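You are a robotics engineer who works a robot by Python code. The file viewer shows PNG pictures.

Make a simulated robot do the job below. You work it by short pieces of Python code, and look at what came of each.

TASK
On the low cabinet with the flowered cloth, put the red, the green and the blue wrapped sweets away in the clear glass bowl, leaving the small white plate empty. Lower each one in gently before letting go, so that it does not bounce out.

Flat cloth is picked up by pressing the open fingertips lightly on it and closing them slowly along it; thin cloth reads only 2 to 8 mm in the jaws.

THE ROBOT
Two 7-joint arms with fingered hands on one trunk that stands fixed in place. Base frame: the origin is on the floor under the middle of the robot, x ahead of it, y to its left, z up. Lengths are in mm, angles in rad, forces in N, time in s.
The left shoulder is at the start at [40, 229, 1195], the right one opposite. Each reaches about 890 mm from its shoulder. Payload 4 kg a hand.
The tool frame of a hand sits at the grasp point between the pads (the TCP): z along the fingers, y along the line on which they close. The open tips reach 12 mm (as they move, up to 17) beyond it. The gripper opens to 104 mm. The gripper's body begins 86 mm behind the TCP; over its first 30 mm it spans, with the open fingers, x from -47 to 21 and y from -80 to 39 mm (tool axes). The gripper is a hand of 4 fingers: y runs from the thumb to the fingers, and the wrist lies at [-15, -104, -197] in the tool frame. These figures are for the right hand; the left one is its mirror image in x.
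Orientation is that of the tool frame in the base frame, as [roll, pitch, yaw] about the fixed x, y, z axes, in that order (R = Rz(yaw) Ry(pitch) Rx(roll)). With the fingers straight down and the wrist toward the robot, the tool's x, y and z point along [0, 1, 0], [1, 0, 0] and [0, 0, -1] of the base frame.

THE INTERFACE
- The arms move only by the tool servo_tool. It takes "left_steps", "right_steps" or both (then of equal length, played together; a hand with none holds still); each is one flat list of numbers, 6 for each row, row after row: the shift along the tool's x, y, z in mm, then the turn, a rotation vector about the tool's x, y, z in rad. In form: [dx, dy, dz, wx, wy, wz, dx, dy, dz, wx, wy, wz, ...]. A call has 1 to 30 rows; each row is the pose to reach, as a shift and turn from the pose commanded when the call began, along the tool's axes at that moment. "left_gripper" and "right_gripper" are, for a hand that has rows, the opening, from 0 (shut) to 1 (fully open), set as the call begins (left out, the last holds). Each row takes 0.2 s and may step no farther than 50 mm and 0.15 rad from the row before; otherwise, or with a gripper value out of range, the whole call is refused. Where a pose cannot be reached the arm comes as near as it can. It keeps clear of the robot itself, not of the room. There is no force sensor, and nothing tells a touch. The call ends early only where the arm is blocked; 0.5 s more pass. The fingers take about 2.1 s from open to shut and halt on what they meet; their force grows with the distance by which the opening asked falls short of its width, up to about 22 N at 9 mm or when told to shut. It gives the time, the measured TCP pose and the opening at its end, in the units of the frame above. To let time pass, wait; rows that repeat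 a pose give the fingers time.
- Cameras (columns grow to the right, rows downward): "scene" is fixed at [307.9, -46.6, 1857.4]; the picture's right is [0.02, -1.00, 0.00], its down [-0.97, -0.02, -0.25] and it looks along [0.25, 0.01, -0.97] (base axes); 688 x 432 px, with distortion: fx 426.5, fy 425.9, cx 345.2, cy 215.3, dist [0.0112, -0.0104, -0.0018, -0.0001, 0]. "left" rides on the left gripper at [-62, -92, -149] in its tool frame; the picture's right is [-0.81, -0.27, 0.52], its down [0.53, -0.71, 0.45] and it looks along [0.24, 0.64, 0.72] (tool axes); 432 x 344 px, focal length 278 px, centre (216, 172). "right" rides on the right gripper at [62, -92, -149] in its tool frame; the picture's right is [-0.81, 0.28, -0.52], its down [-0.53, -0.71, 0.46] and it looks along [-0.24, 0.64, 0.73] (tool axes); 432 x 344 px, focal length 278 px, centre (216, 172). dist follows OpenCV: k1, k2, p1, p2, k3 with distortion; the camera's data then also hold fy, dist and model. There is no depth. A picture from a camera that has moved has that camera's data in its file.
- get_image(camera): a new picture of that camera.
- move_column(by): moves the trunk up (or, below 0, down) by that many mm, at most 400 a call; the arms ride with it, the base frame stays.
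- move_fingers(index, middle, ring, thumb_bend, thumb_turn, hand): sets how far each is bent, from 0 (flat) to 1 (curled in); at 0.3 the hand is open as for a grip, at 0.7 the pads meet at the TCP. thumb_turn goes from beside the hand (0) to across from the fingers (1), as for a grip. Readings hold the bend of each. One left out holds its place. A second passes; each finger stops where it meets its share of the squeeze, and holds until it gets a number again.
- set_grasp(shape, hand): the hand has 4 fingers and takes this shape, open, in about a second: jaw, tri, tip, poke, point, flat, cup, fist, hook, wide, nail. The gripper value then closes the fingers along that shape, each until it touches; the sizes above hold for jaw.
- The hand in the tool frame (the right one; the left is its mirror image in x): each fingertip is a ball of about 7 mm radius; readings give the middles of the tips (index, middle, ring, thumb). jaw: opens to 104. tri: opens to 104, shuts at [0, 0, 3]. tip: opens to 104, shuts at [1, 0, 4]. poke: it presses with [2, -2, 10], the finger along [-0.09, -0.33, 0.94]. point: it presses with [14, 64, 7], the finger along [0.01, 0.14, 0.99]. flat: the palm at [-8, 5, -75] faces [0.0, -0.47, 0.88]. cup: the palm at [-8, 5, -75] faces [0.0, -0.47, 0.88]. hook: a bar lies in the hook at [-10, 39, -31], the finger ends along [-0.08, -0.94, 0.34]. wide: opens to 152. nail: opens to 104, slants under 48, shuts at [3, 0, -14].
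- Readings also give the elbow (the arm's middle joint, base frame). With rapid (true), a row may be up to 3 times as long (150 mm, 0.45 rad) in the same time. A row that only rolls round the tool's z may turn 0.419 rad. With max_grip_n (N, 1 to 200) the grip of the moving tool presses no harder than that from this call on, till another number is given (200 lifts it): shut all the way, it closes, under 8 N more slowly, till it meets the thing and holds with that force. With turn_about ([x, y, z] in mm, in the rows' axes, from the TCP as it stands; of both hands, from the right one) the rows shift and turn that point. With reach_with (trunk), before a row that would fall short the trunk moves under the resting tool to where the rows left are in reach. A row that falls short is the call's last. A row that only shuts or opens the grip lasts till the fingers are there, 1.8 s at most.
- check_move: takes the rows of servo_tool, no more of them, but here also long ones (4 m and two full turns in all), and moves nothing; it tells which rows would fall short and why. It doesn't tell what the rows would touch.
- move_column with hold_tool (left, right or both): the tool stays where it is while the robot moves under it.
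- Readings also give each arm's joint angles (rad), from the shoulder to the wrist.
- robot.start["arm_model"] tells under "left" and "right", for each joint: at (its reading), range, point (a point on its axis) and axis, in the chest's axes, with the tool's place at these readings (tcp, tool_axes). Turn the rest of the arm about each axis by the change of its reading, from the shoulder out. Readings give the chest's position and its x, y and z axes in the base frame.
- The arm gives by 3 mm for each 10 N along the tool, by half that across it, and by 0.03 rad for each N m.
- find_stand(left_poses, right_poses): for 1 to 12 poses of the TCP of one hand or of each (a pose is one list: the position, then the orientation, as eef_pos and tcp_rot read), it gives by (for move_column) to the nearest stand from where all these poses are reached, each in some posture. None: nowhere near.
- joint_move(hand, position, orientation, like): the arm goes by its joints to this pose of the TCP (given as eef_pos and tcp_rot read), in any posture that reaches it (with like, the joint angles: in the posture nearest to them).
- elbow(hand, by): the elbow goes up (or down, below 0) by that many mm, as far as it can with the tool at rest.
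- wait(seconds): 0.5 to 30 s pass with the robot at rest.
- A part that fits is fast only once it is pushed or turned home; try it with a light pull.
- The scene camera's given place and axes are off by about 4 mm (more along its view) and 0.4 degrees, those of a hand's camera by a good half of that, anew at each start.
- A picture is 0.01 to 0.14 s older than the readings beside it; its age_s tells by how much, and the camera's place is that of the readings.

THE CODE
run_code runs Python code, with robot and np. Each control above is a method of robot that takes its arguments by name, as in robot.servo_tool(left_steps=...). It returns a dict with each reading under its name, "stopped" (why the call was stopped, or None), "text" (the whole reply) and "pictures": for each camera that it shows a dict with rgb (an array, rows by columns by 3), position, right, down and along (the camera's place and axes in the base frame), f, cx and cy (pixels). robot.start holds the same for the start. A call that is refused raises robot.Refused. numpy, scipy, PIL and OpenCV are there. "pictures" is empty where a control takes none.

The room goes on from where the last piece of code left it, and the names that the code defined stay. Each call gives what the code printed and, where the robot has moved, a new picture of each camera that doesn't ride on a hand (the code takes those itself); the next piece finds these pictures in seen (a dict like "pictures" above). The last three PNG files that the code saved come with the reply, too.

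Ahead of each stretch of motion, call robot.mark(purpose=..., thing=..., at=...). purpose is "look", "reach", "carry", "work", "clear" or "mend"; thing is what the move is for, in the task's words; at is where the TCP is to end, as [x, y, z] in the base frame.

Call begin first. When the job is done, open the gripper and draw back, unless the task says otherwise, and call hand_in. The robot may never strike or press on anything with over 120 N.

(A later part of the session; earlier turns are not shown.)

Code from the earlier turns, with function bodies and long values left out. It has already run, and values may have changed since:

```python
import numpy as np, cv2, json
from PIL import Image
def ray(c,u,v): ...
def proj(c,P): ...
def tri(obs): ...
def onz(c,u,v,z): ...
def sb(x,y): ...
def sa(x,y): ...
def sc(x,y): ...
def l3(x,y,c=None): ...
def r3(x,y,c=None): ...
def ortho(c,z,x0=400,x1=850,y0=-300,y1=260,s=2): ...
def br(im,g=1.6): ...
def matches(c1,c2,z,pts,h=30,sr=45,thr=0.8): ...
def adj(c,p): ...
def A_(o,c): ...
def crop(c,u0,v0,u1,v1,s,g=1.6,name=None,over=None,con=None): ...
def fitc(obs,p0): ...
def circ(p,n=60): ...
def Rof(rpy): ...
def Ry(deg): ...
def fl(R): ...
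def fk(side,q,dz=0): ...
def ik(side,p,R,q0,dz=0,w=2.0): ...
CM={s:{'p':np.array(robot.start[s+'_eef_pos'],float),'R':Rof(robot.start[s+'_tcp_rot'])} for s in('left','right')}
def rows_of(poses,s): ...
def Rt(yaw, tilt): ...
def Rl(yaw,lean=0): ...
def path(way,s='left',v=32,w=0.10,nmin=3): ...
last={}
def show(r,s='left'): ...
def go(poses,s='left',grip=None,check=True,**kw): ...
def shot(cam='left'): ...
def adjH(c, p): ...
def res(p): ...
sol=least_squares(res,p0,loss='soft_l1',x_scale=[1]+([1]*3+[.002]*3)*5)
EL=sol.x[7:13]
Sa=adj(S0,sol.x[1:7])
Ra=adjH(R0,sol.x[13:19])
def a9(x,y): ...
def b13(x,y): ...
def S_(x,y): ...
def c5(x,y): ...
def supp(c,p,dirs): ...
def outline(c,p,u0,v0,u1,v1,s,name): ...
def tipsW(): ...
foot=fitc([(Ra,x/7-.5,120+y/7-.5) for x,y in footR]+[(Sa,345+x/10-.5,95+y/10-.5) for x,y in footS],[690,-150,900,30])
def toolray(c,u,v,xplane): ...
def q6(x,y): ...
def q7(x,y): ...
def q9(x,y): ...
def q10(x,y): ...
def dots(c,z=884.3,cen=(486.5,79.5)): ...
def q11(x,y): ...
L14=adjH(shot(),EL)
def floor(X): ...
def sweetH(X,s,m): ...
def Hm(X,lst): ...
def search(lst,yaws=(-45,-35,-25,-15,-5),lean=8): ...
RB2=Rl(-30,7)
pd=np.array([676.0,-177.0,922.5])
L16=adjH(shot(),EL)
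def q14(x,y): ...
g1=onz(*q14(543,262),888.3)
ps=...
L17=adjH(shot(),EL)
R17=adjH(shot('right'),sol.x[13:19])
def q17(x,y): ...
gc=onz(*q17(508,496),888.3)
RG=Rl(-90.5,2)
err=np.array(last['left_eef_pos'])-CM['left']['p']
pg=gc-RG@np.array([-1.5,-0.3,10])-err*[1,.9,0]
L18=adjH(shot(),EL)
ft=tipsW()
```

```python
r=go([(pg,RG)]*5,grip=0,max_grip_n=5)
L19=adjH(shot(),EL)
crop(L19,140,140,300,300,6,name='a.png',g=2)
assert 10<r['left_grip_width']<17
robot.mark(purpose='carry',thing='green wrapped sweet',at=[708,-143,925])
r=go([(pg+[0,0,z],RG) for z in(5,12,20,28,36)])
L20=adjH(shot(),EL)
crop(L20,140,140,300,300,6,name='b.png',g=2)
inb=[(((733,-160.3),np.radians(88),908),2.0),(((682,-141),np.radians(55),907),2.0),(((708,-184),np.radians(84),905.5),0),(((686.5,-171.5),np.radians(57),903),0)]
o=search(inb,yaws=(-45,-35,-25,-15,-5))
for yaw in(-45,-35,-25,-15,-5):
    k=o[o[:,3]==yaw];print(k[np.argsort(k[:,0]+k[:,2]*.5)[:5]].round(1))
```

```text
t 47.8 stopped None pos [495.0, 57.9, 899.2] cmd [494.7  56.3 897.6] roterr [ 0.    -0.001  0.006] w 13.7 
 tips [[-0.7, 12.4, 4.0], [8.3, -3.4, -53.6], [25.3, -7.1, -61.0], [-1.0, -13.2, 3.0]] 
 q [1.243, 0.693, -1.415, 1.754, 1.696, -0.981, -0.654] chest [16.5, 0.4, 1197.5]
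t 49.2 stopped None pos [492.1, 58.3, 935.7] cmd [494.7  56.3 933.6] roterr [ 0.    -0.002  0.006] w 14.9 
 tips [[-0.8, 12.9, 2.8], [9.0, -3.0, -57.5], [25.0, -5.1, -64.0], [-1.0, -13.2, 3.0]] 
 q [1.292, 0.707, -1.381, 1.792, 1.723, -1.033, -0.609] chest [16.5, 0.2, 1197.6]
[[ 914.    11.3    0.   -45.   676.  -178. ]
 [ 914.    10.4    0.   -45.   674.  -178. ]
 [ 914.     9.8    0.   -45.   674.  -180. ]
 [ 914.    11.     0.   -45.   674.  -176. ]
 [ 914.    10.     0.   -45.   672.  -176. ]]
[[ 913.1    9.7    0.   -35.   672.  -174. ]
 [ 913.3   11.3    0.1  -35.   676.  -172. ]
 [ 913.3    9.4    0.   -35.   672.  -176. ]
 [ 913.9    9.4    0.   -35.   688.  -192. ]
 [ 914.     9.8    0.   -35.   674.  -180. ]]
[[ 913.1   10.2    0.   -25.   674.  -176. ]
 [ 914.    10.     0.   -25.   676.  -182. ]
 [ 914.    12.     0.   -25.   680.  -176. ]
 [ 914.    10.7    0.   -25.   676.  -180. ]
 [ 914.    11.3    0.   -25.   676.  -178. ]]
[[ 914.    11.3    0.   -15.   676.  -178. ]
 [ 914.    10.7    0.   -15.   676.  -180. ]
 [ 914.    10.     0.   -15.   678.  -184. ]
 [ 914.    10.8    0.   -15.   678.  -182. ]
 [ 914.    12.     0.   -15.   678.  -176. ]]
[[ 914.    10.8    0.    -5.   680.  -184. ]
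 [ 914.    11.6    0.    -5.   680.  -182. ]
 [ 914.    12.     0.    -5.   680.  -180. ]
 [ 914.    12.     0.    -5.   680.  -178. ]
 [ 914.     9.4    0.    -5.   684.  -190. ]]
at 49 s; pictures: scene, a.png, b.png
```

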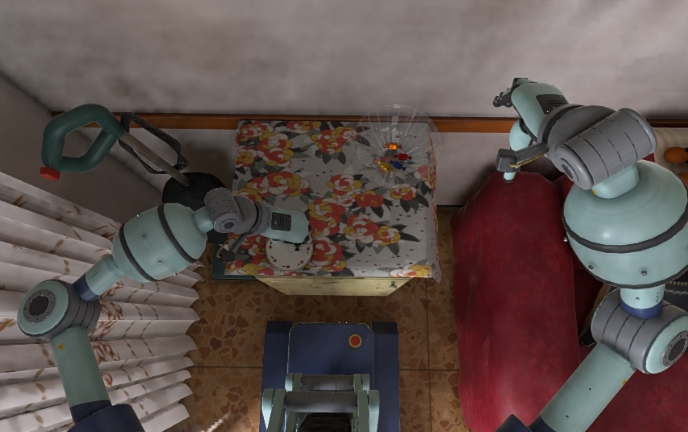

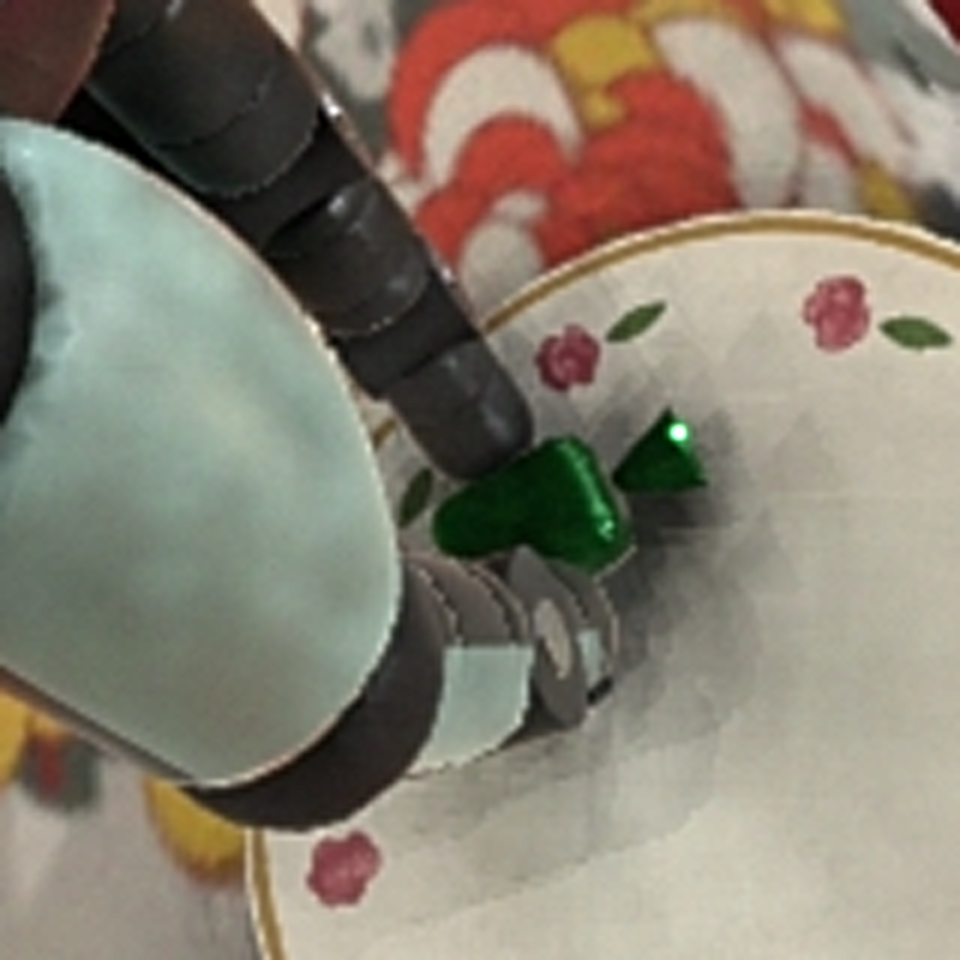

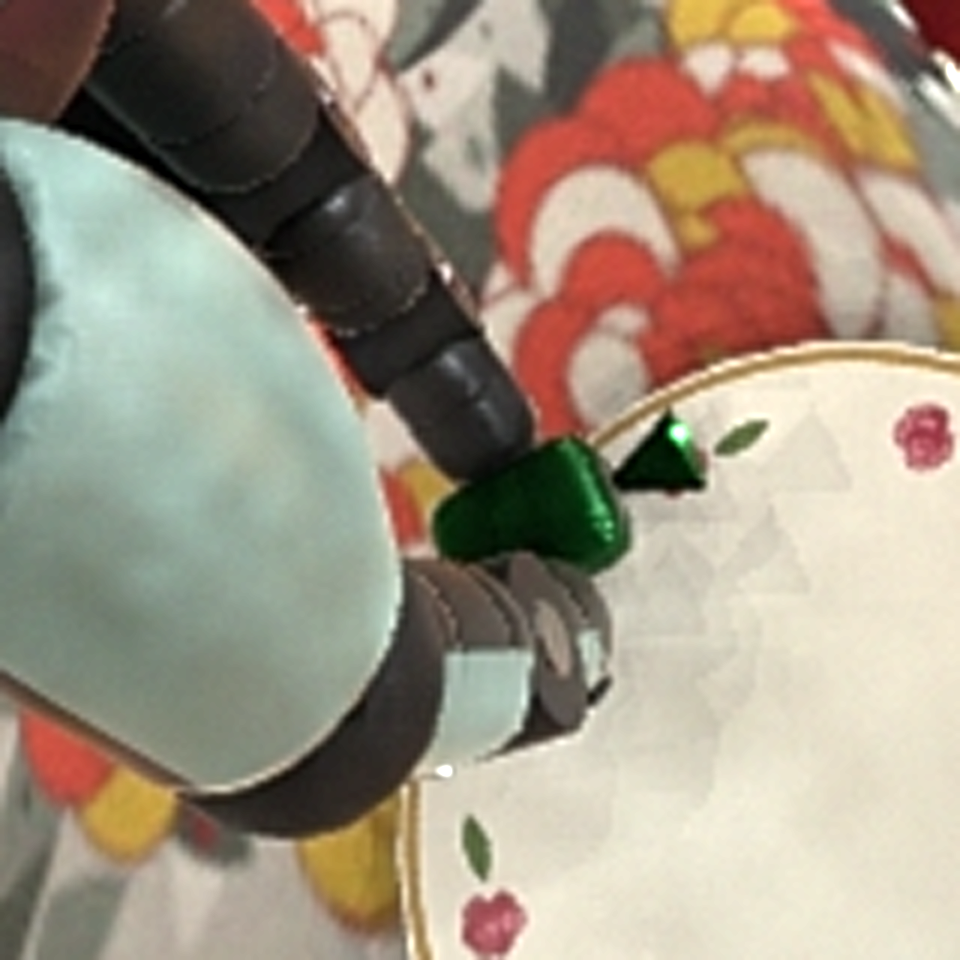

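```python
RB3=Rl(-30,7)
pd=np.array([689.8,-195.0,926.3])
robot.mark(purpose='carry',thing='green wrapped sweet',at=pd.tolist())
ps=path([([525,22,995],Rl(-78,2)),([608,-80,1028],Rl(-46,5)),([684,-172,1012],RB3),([688,-188,965],RB3)],v=28,w=.11)
ps=ps[:-2]+[(np.array(a),RB3) for a in([688,-187,971],[689,-191,956],[689.5,-194,944],[689.8,-195,935],[689.8,-195,929.5],pd)]
print(np.array([a for a,_ in ps]).round())
r=go(ps)
L21=adjH(shot(),EL);R21=adjH(shot('right'),sol.x[13:19])
crop(L21,150,150,340,344,5,name='a.png',g=1.6,over=[(circ(foot,20),(0,255,255))])
crop(R21,0,120,150,270,7,name='b.png');
```

```text
[[ 497.   54.  940.]
 [ 504.   46.  959.]
 [ 515.   34.  982.]
 [ 528.   19.  997.]
 [ 542.    2. 1007.]
 [ 558.  -18. 1016.]
 [ 575.  -40. 1022.]
 [ 593.  -61. 1027.]
 [ 610.  -83. 1028.]
 [ 631. -106. 1027.]
 [ 653. -131. 1024.]
 [ 672. -153. 1019.]
 [ 683. -170. 1013.]
 [ 687. -181.  995.]
 [ 688. -187.  971.]
 [ 689. -191.  956.]
 [ 690. -194.  944.]
 [ 690. -195.  935.]
 [ 690. -195.  930.]
 [ 690. -195.  926.]]
t 53.6 stopped None pos [689.6, -193.1, 925.7] cmd [ 689.8 -195.   926.3] roterr [ 0.006  0.004 -0.002] w 14.1 
 tips [[-0.8, 12.9, 2.8], [9.0, -3.0, -57.5], [25.0, -5.1, -64.0], [-1.2, -14.2, 3.3]] 
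 q [1.414, -0.23, -1.55, 0.716, 1.009, -0.813, 0.604] chest [15.9, 0.1, 1199.0]
at 54 s; pictures: scene, a.png, b.png
```

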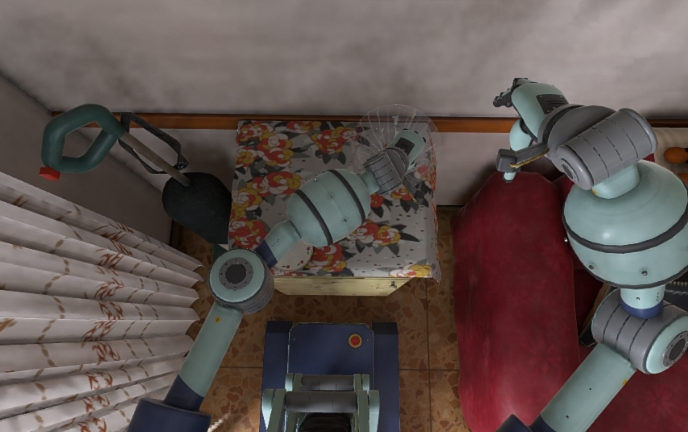

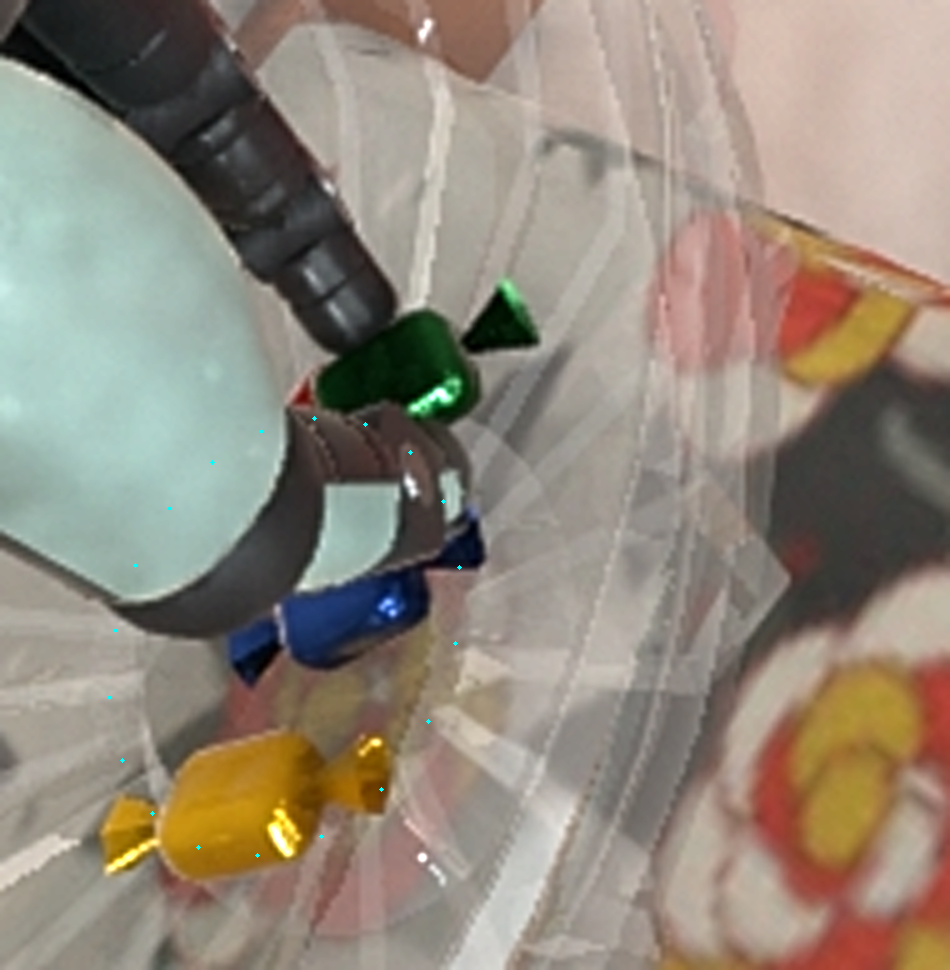

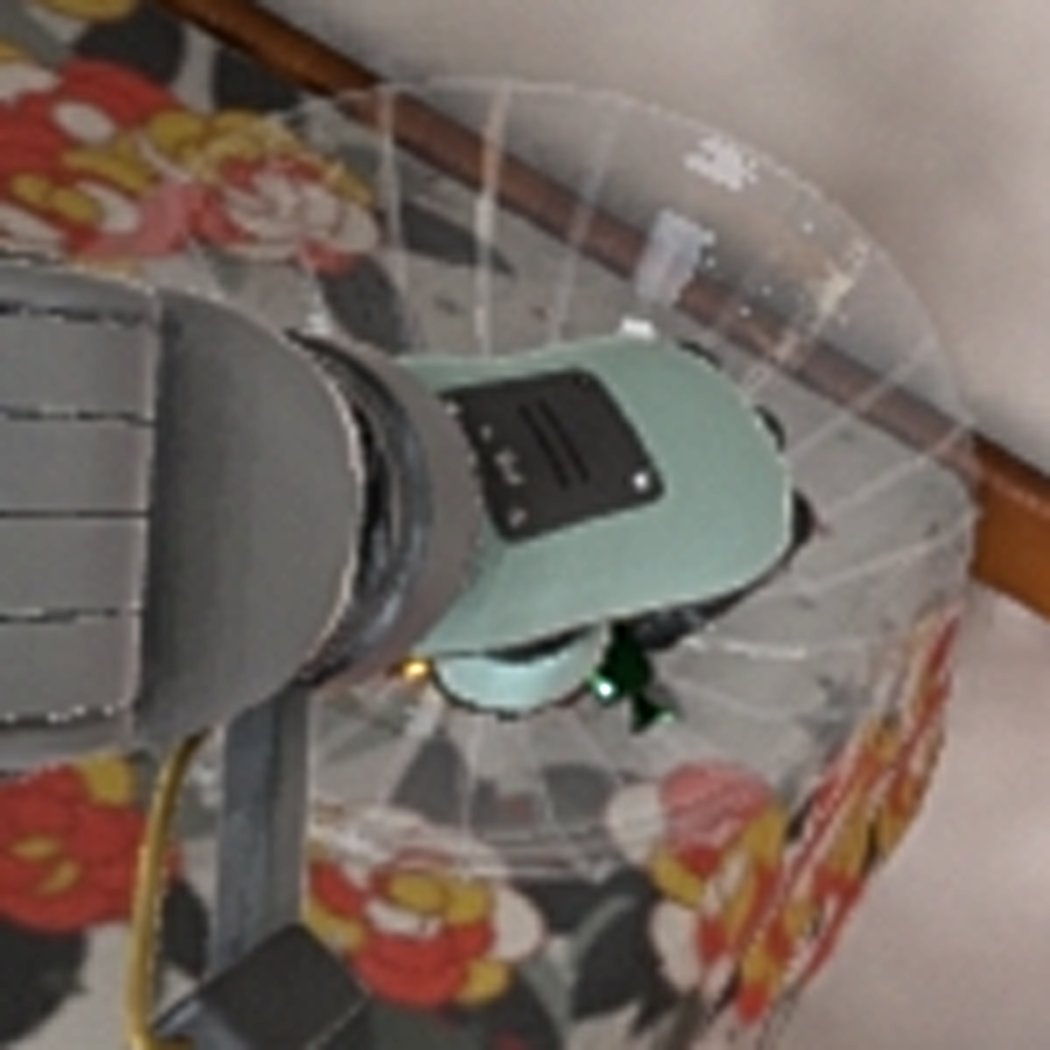

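```python
robot.mark(purpose='clear',thing='green wrapped sweet',at=[500,150,1150])
r=go([(pd+[0,0,-1],RB3)]*4,grip=27/104)
L22=adjH(shot(),EL)
crop(L22,150,150,340,344,5,name='a.png',g=1.6);
```

```text
t 54.9 stopped None pos [689.2, -192.6, 926.3] cmd [ 689.8 -195.   925.3] roterr [ 0.006  0.004 -0.002] w 24.0 
 tips [[-0.5, 21.0, 3.9], [8.4, -1.6, -52.0], [24.8, -6.9, -58.0], [-0.1, -21.2, 2.7]] 
 q [1.412, -0.223, -1.55, 0.728, 1.004, -0.815, 0.611] chest [16.0, -0.1, 1199.0]
at 55 s; pictures: scene, a.png
```

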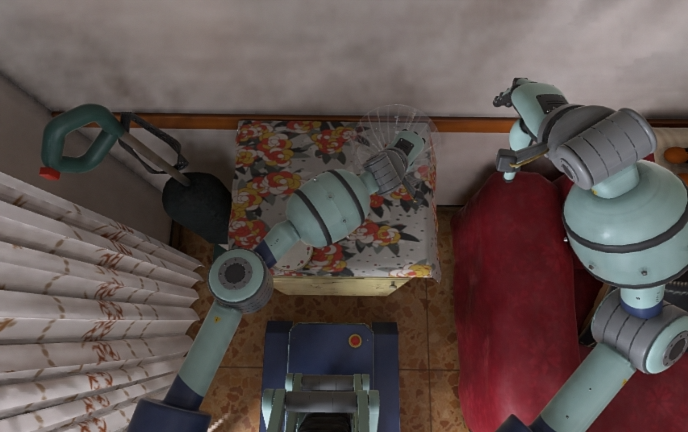

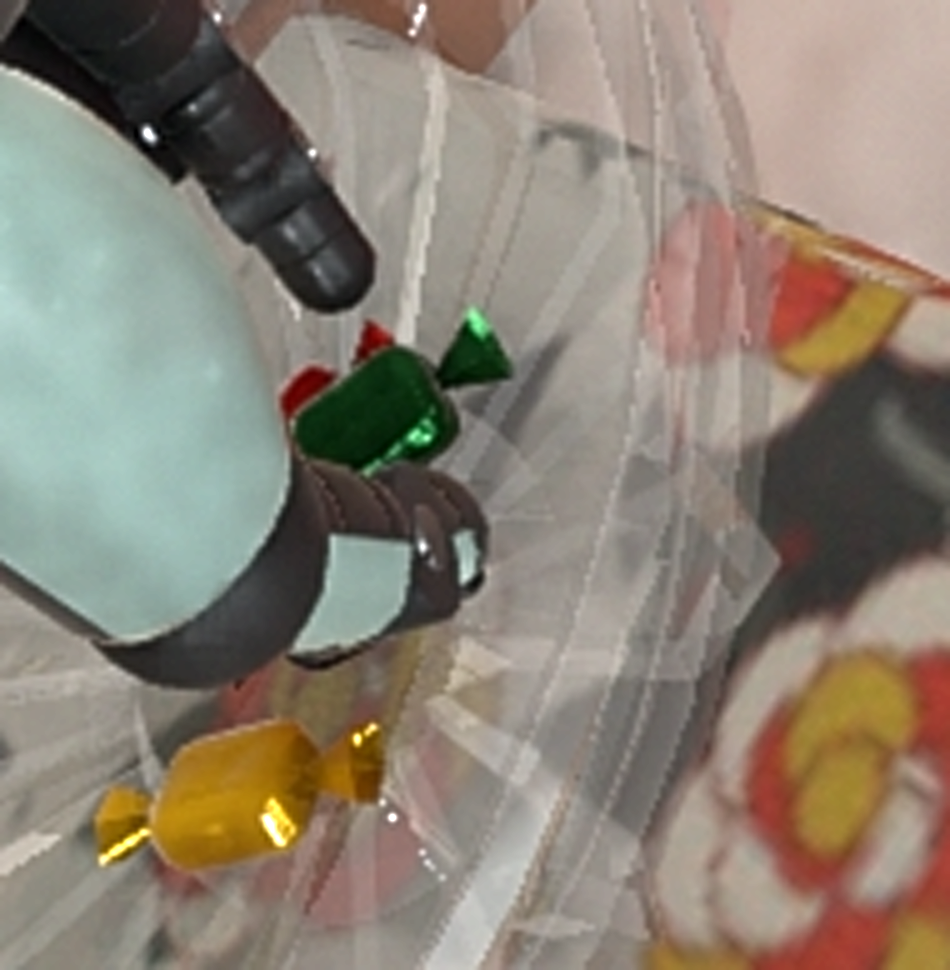

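```python
robot.mark(purpose='clear',thing='green wrapped sweet',at=[490,170,1150])
r=go(path([([687,-186,965],RB3),([678,-165,1020],RB3)],v=28))
r=go(path([([600,-30,1090],Rl(-20,4)),([490,170,1150],Rl(-10,0))],v=36),grip=1.0)
Sf=adj(shot('scene'),[-1.3555,-4.815,2.2936,-0.0011,-0.0084,-0.0047]);Rf=adjH(shot('right'),sol.x[13:19]);Lf=adjH(shot(),EL)
Image.fromarray(np.hstack([br(ortho(c,905,620,790,-250,-70,4)) for c in(Ra,Rf)])).save('a.png')
Image.fromarray(np.hstack([crop(c,215,90,455,305,3) for c in(Sa,Sf)])).save('b.png')
Image.fromarray(crop(Lf,0,0,432,344,2.5,g=1.4)).save('c.png')
```

```text
t 56.5 stopped None pos [675.1, -165.5, 1019.7] cmd [ 678. -165. 1020.] roterr [ 0.005  0.001 -0.   ] w 26.1 
 tips [[0.7, 20.0, 3.6], [7.5, -4.2, -47.8], [25.2, -7.0, -55.5], [-0.1, -21.2, 2.7]] 
 q [1.56, -0.065, -1.501, 1.025, 1.058, -0.99, 0.689] chest [17.3, 0.6, 1197.0]
t 59.8 stopped stopped in row 14 (left hand): the arm was blocked; the commanded pose is now the measured one pos [491.1, 160.4, 1146.5] cmd [ 490.  170. 1150.] roterr [ 0.002 -0.004 -0.012] w 96.9 
 tips [[0.1, 57.5, 3.1], [7.8, -3.8, -46.7], [25.2, -7.0, -55.5], [-0.6, -59.5, 0.5]] 
 q [1.798, 0.906, -1.34, 2.159, 1.332, -1.517, 1.066] chest [15.1, -0.9, 1197.8]
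time_s: 59.8
left_eef_pos: [491.1, 160.4, 1146.5]
left_tcp_rot: [3.138, -0.003, 1.384]
left_grip_width: 96.9
left_shape: tip
left_bend: [0.31, 0.93, 0.95, 0.34, 0.97]
left_fingertips: [[0.1, 57.5, 3.1], [7.8, -3.8, -46.7], [25.2, -7.0, -55.5], [-0.6, -59.5, 0.5]]
left_joint angles: [1.798, 0.906, -1.34, 2.159, 1.332, -1.517, 1.066]
left_elbow: [269.9, 482.3, 1261.1]
right_eef_pos: [580.4, -283.3, 1281.8]
right_tcp_rot: [-3.141, 0.003, 1.569]
right_grip_width: 104.0
right_shape: jaw
right_bend: [0.3, 0.3, 0.3, 0.3, 0.97]
right_fingertips: [[5.5, 58.1, 3.2], [-11.3, 59.7, 3.6], [-27.6, 58.7, 0.5], [0.1, -59.3, 2.2]]
right_joint angles: [1.752, 0.775, -0.922, 1.566, -1.925, 1.857, -2.515]
right_elbow: [295.1, -453.2, 1263.4]
left joints allow a turn about the tool's z of: [3.491, -2.618]
trunk travel left (down, up): [-404.0, 103.0]
chest position: [15.1, -0.9, 1197.8]
chest axes: [[0.9999, 0.0, -0.0132], [0.0, 1.0, 0.0011], [0.0132, -0.0011, 0.9999]]
stopped in row 14 (left hand): the arm was blocked; the commanded pose is now the measured one
at 61 s; pictures: scene, a.png, b.png, c.png
```

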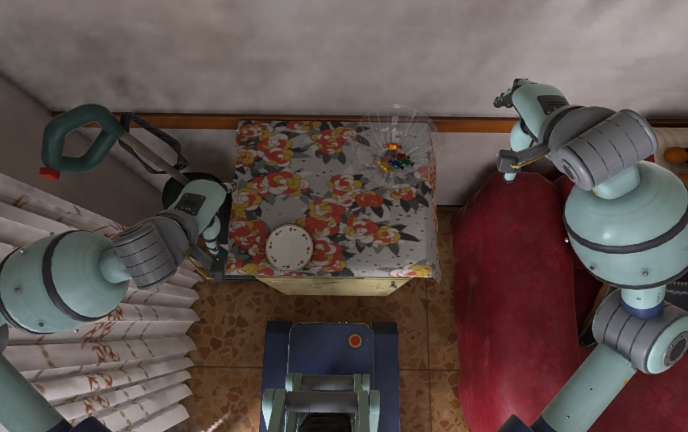

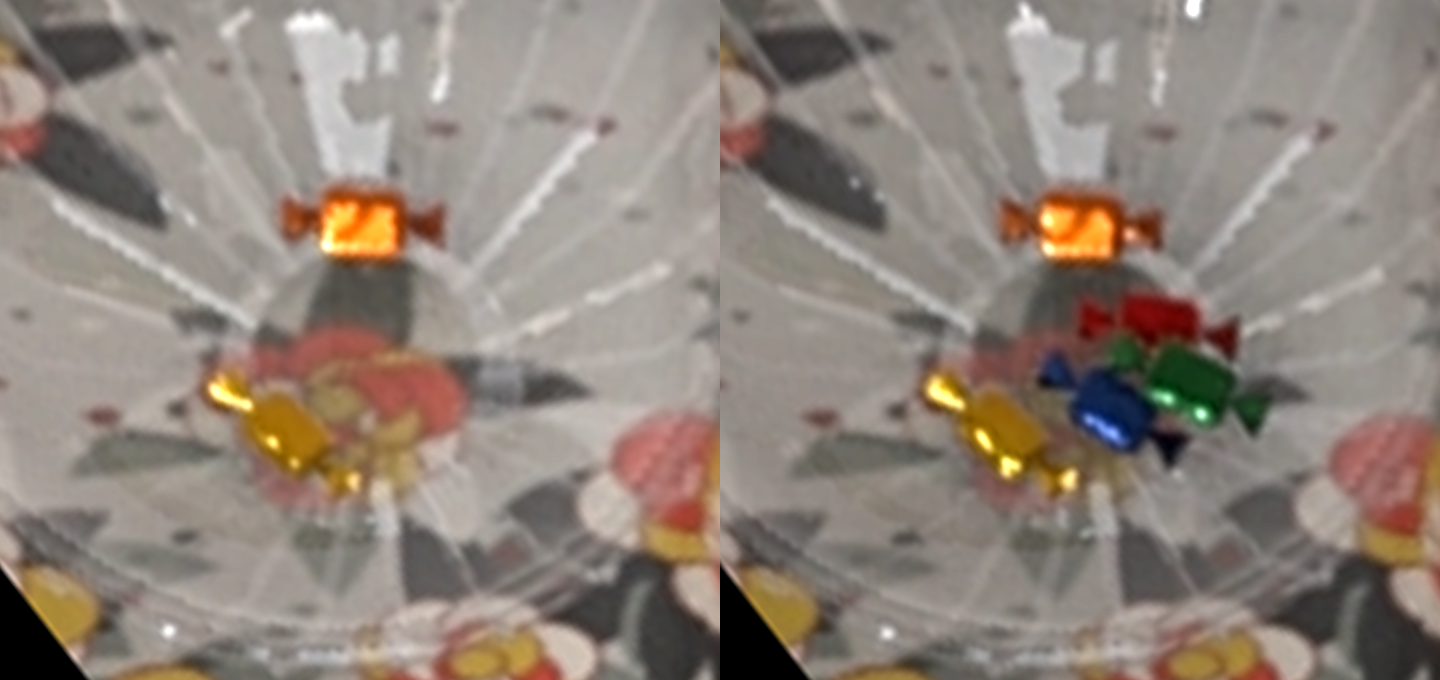

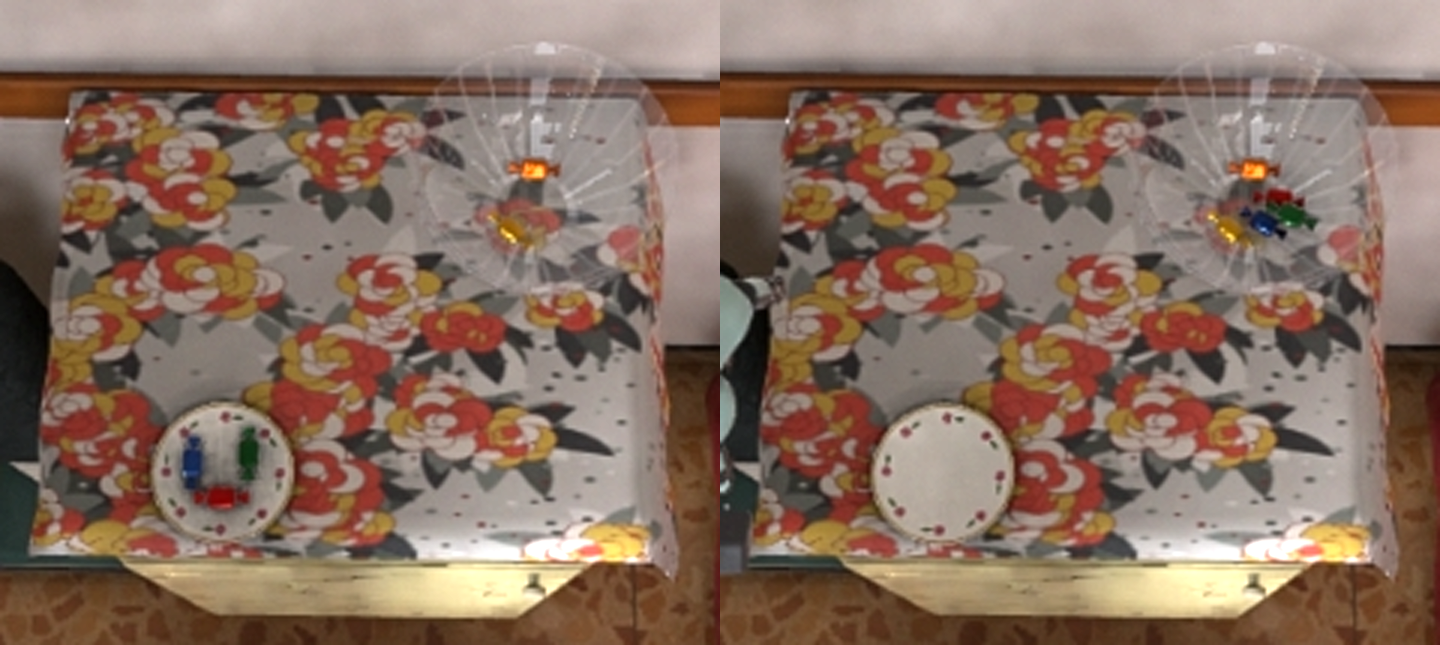

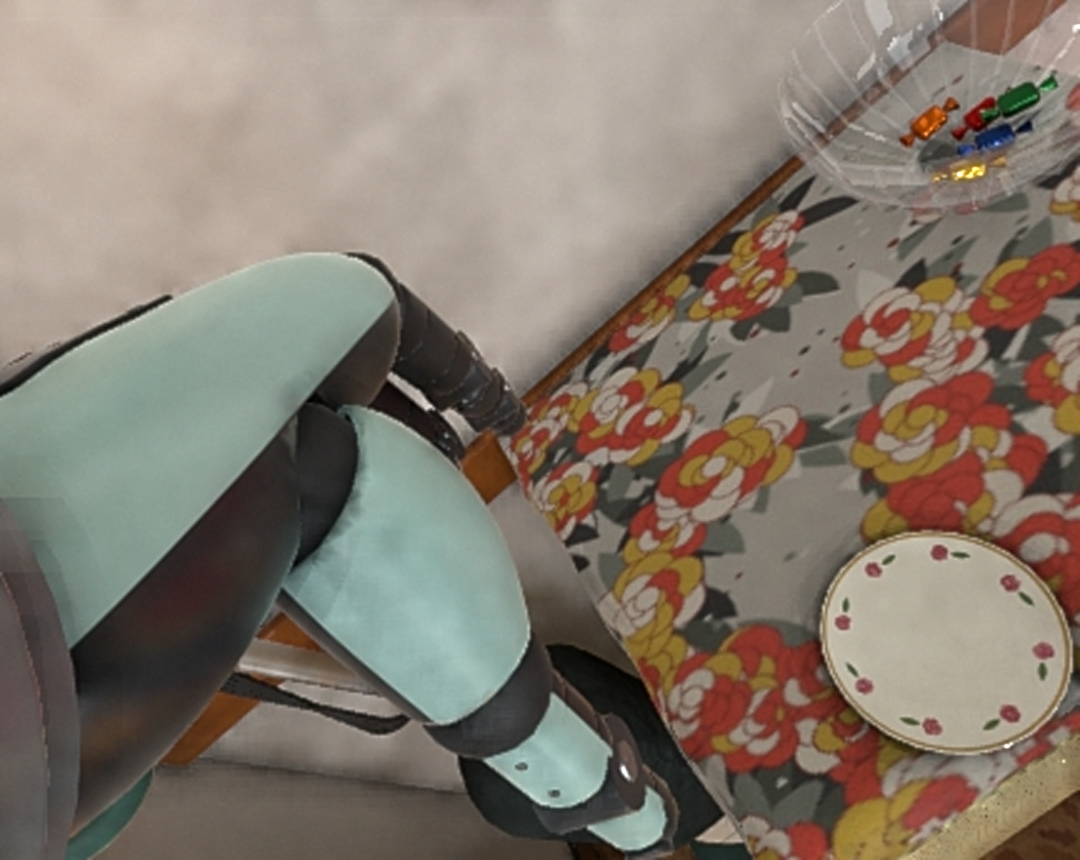

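```python
for u,v in((200,262),(203,280),(200,305),(196,345),(192,375),(188,415)): print(onz(Sa,u,v,20).round())
for z in(20,600,1260): print(z,onz(Sa,100,210,z).round())
w=robot.wait(seconds=0.5);print(w['left_eef_pos'],w['left_elbow'],w['chest position'],w['chest axes'])
Sg=adj(shot('scene'),[-1.3555,-4.815,2.2936,-0.0011,-0.0084,-0.0047])
Image.fromarray(np.hstack([crop(c,0,80,240,432,3,g=1.3) for c in(Sa,Sg)])).save('a.png')
print(proj(Sa,[[270,482,1261],[270,545,1261]]))
```

```text
[573. 579.  20.]
[496. 558.  20.]
[390. 560.  20.]
[228. 560.  20.]
[112. 564.  20.]
[-38. 564.  20.]
20 [ 799. 1048.   20.]
600 [643. 701. 600.]
1260 [ 467.  307. 1260.]
[491.3, 160.2, 1146.0] [267.2, 480.8, 1259.8] [15.6, -1.1, 1197.7] [[0.9999, 0.0, -0.0136], [0.0, 1.0, 0.0013], [0.0136, -0.0013, 0.9999]]
[[ -54.2691  348.9307]
 [-100.1126  347.6718]]
at 64 s; pictures: scene, a.png
```

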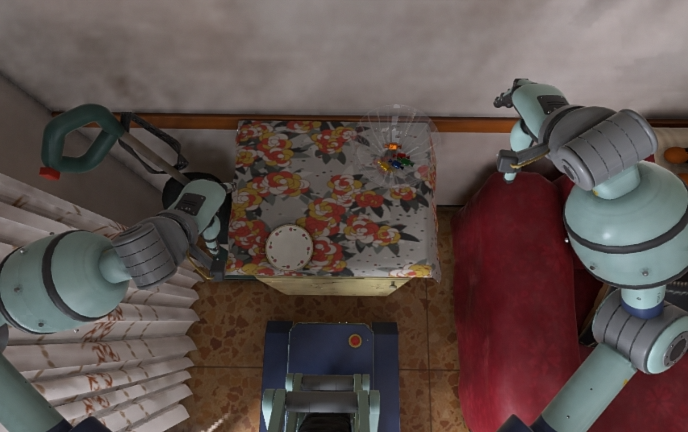

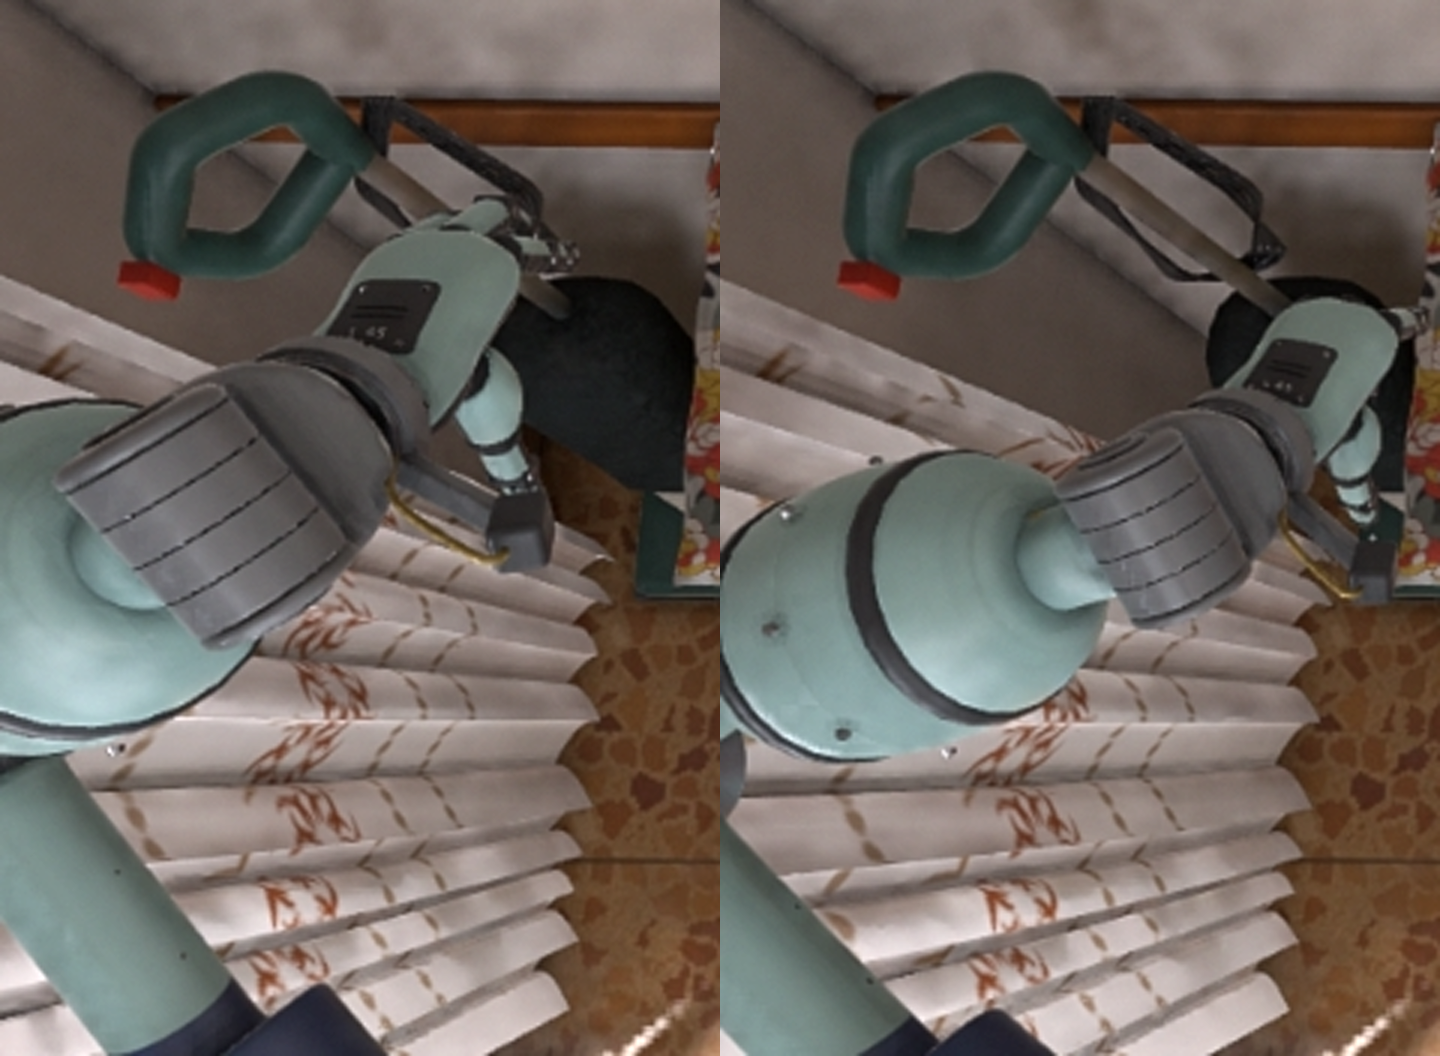

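```python
CM['left']={'p':np.array(w['left_eef_pos'],float),'R':Rof(w['left_tcp_rot'])}
robot.mark(purpose='mend',thing='elbow off the curtain',at=[500,100,1146])
r=go(path([([500,100,1146],CM['left']['R'])],v=20))
print(r['left_elbow'],r['chest axes'])
Sg=adj(shot('scene'),[-1.3555,-4.815,2.2936,-0.0011,-0.0084,-0.0047])
crop(Sg,215,90,455,305,4,name='a.png');
```

```text
t 65.5 stopped None pos [500.9, 102.4, 1147.1] cmd [ 500.  100. 1146.] roterr [-0.001  0.     0.001] w 96.9 
 tips [[0.1, 57.5, 3.1], [7.8, -3.8, -46.7], [25.2, -7.0, -55.5], [-0.6, -59.5, 0.5]] 
 q [1.801, 0.723, -1.351, 2.091, 1.292, -1.559, 1.171] chest [16.6, 0.9, 1198.1]
[306.2, 435.1, 1269.4] [[0.9999, 0.0, -0.0137], [0.0, 1.0, -0.0001], [0.0137, 0.0001, 0.9999]]
at 66 s; pictures: scene, a.png
```

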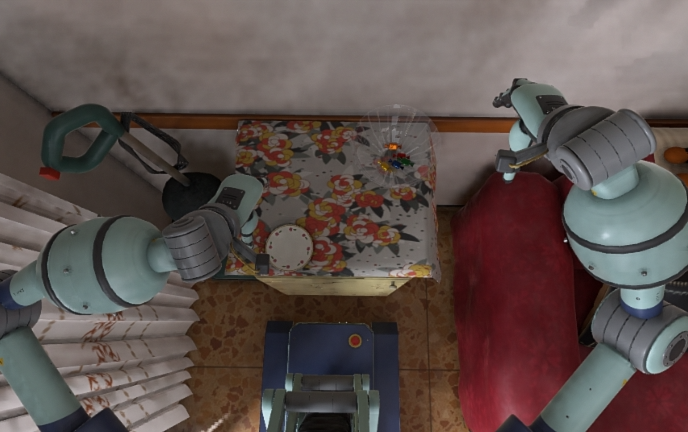

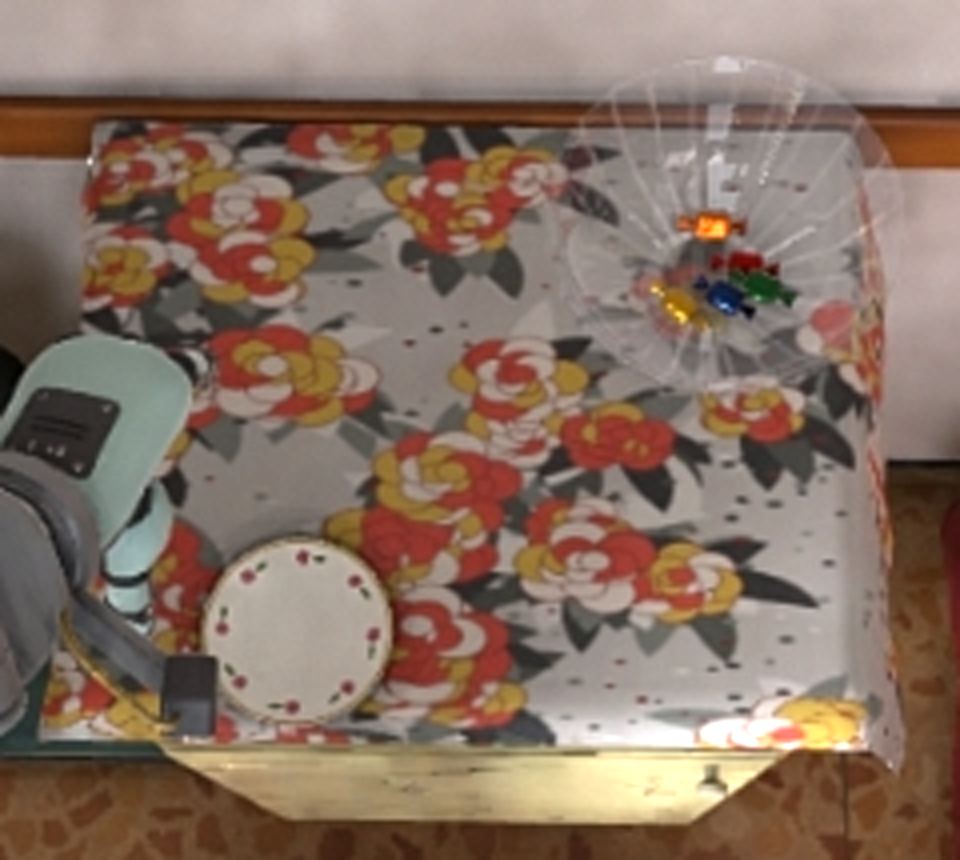

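Request:
hand_in()

```text
Handed in.
```

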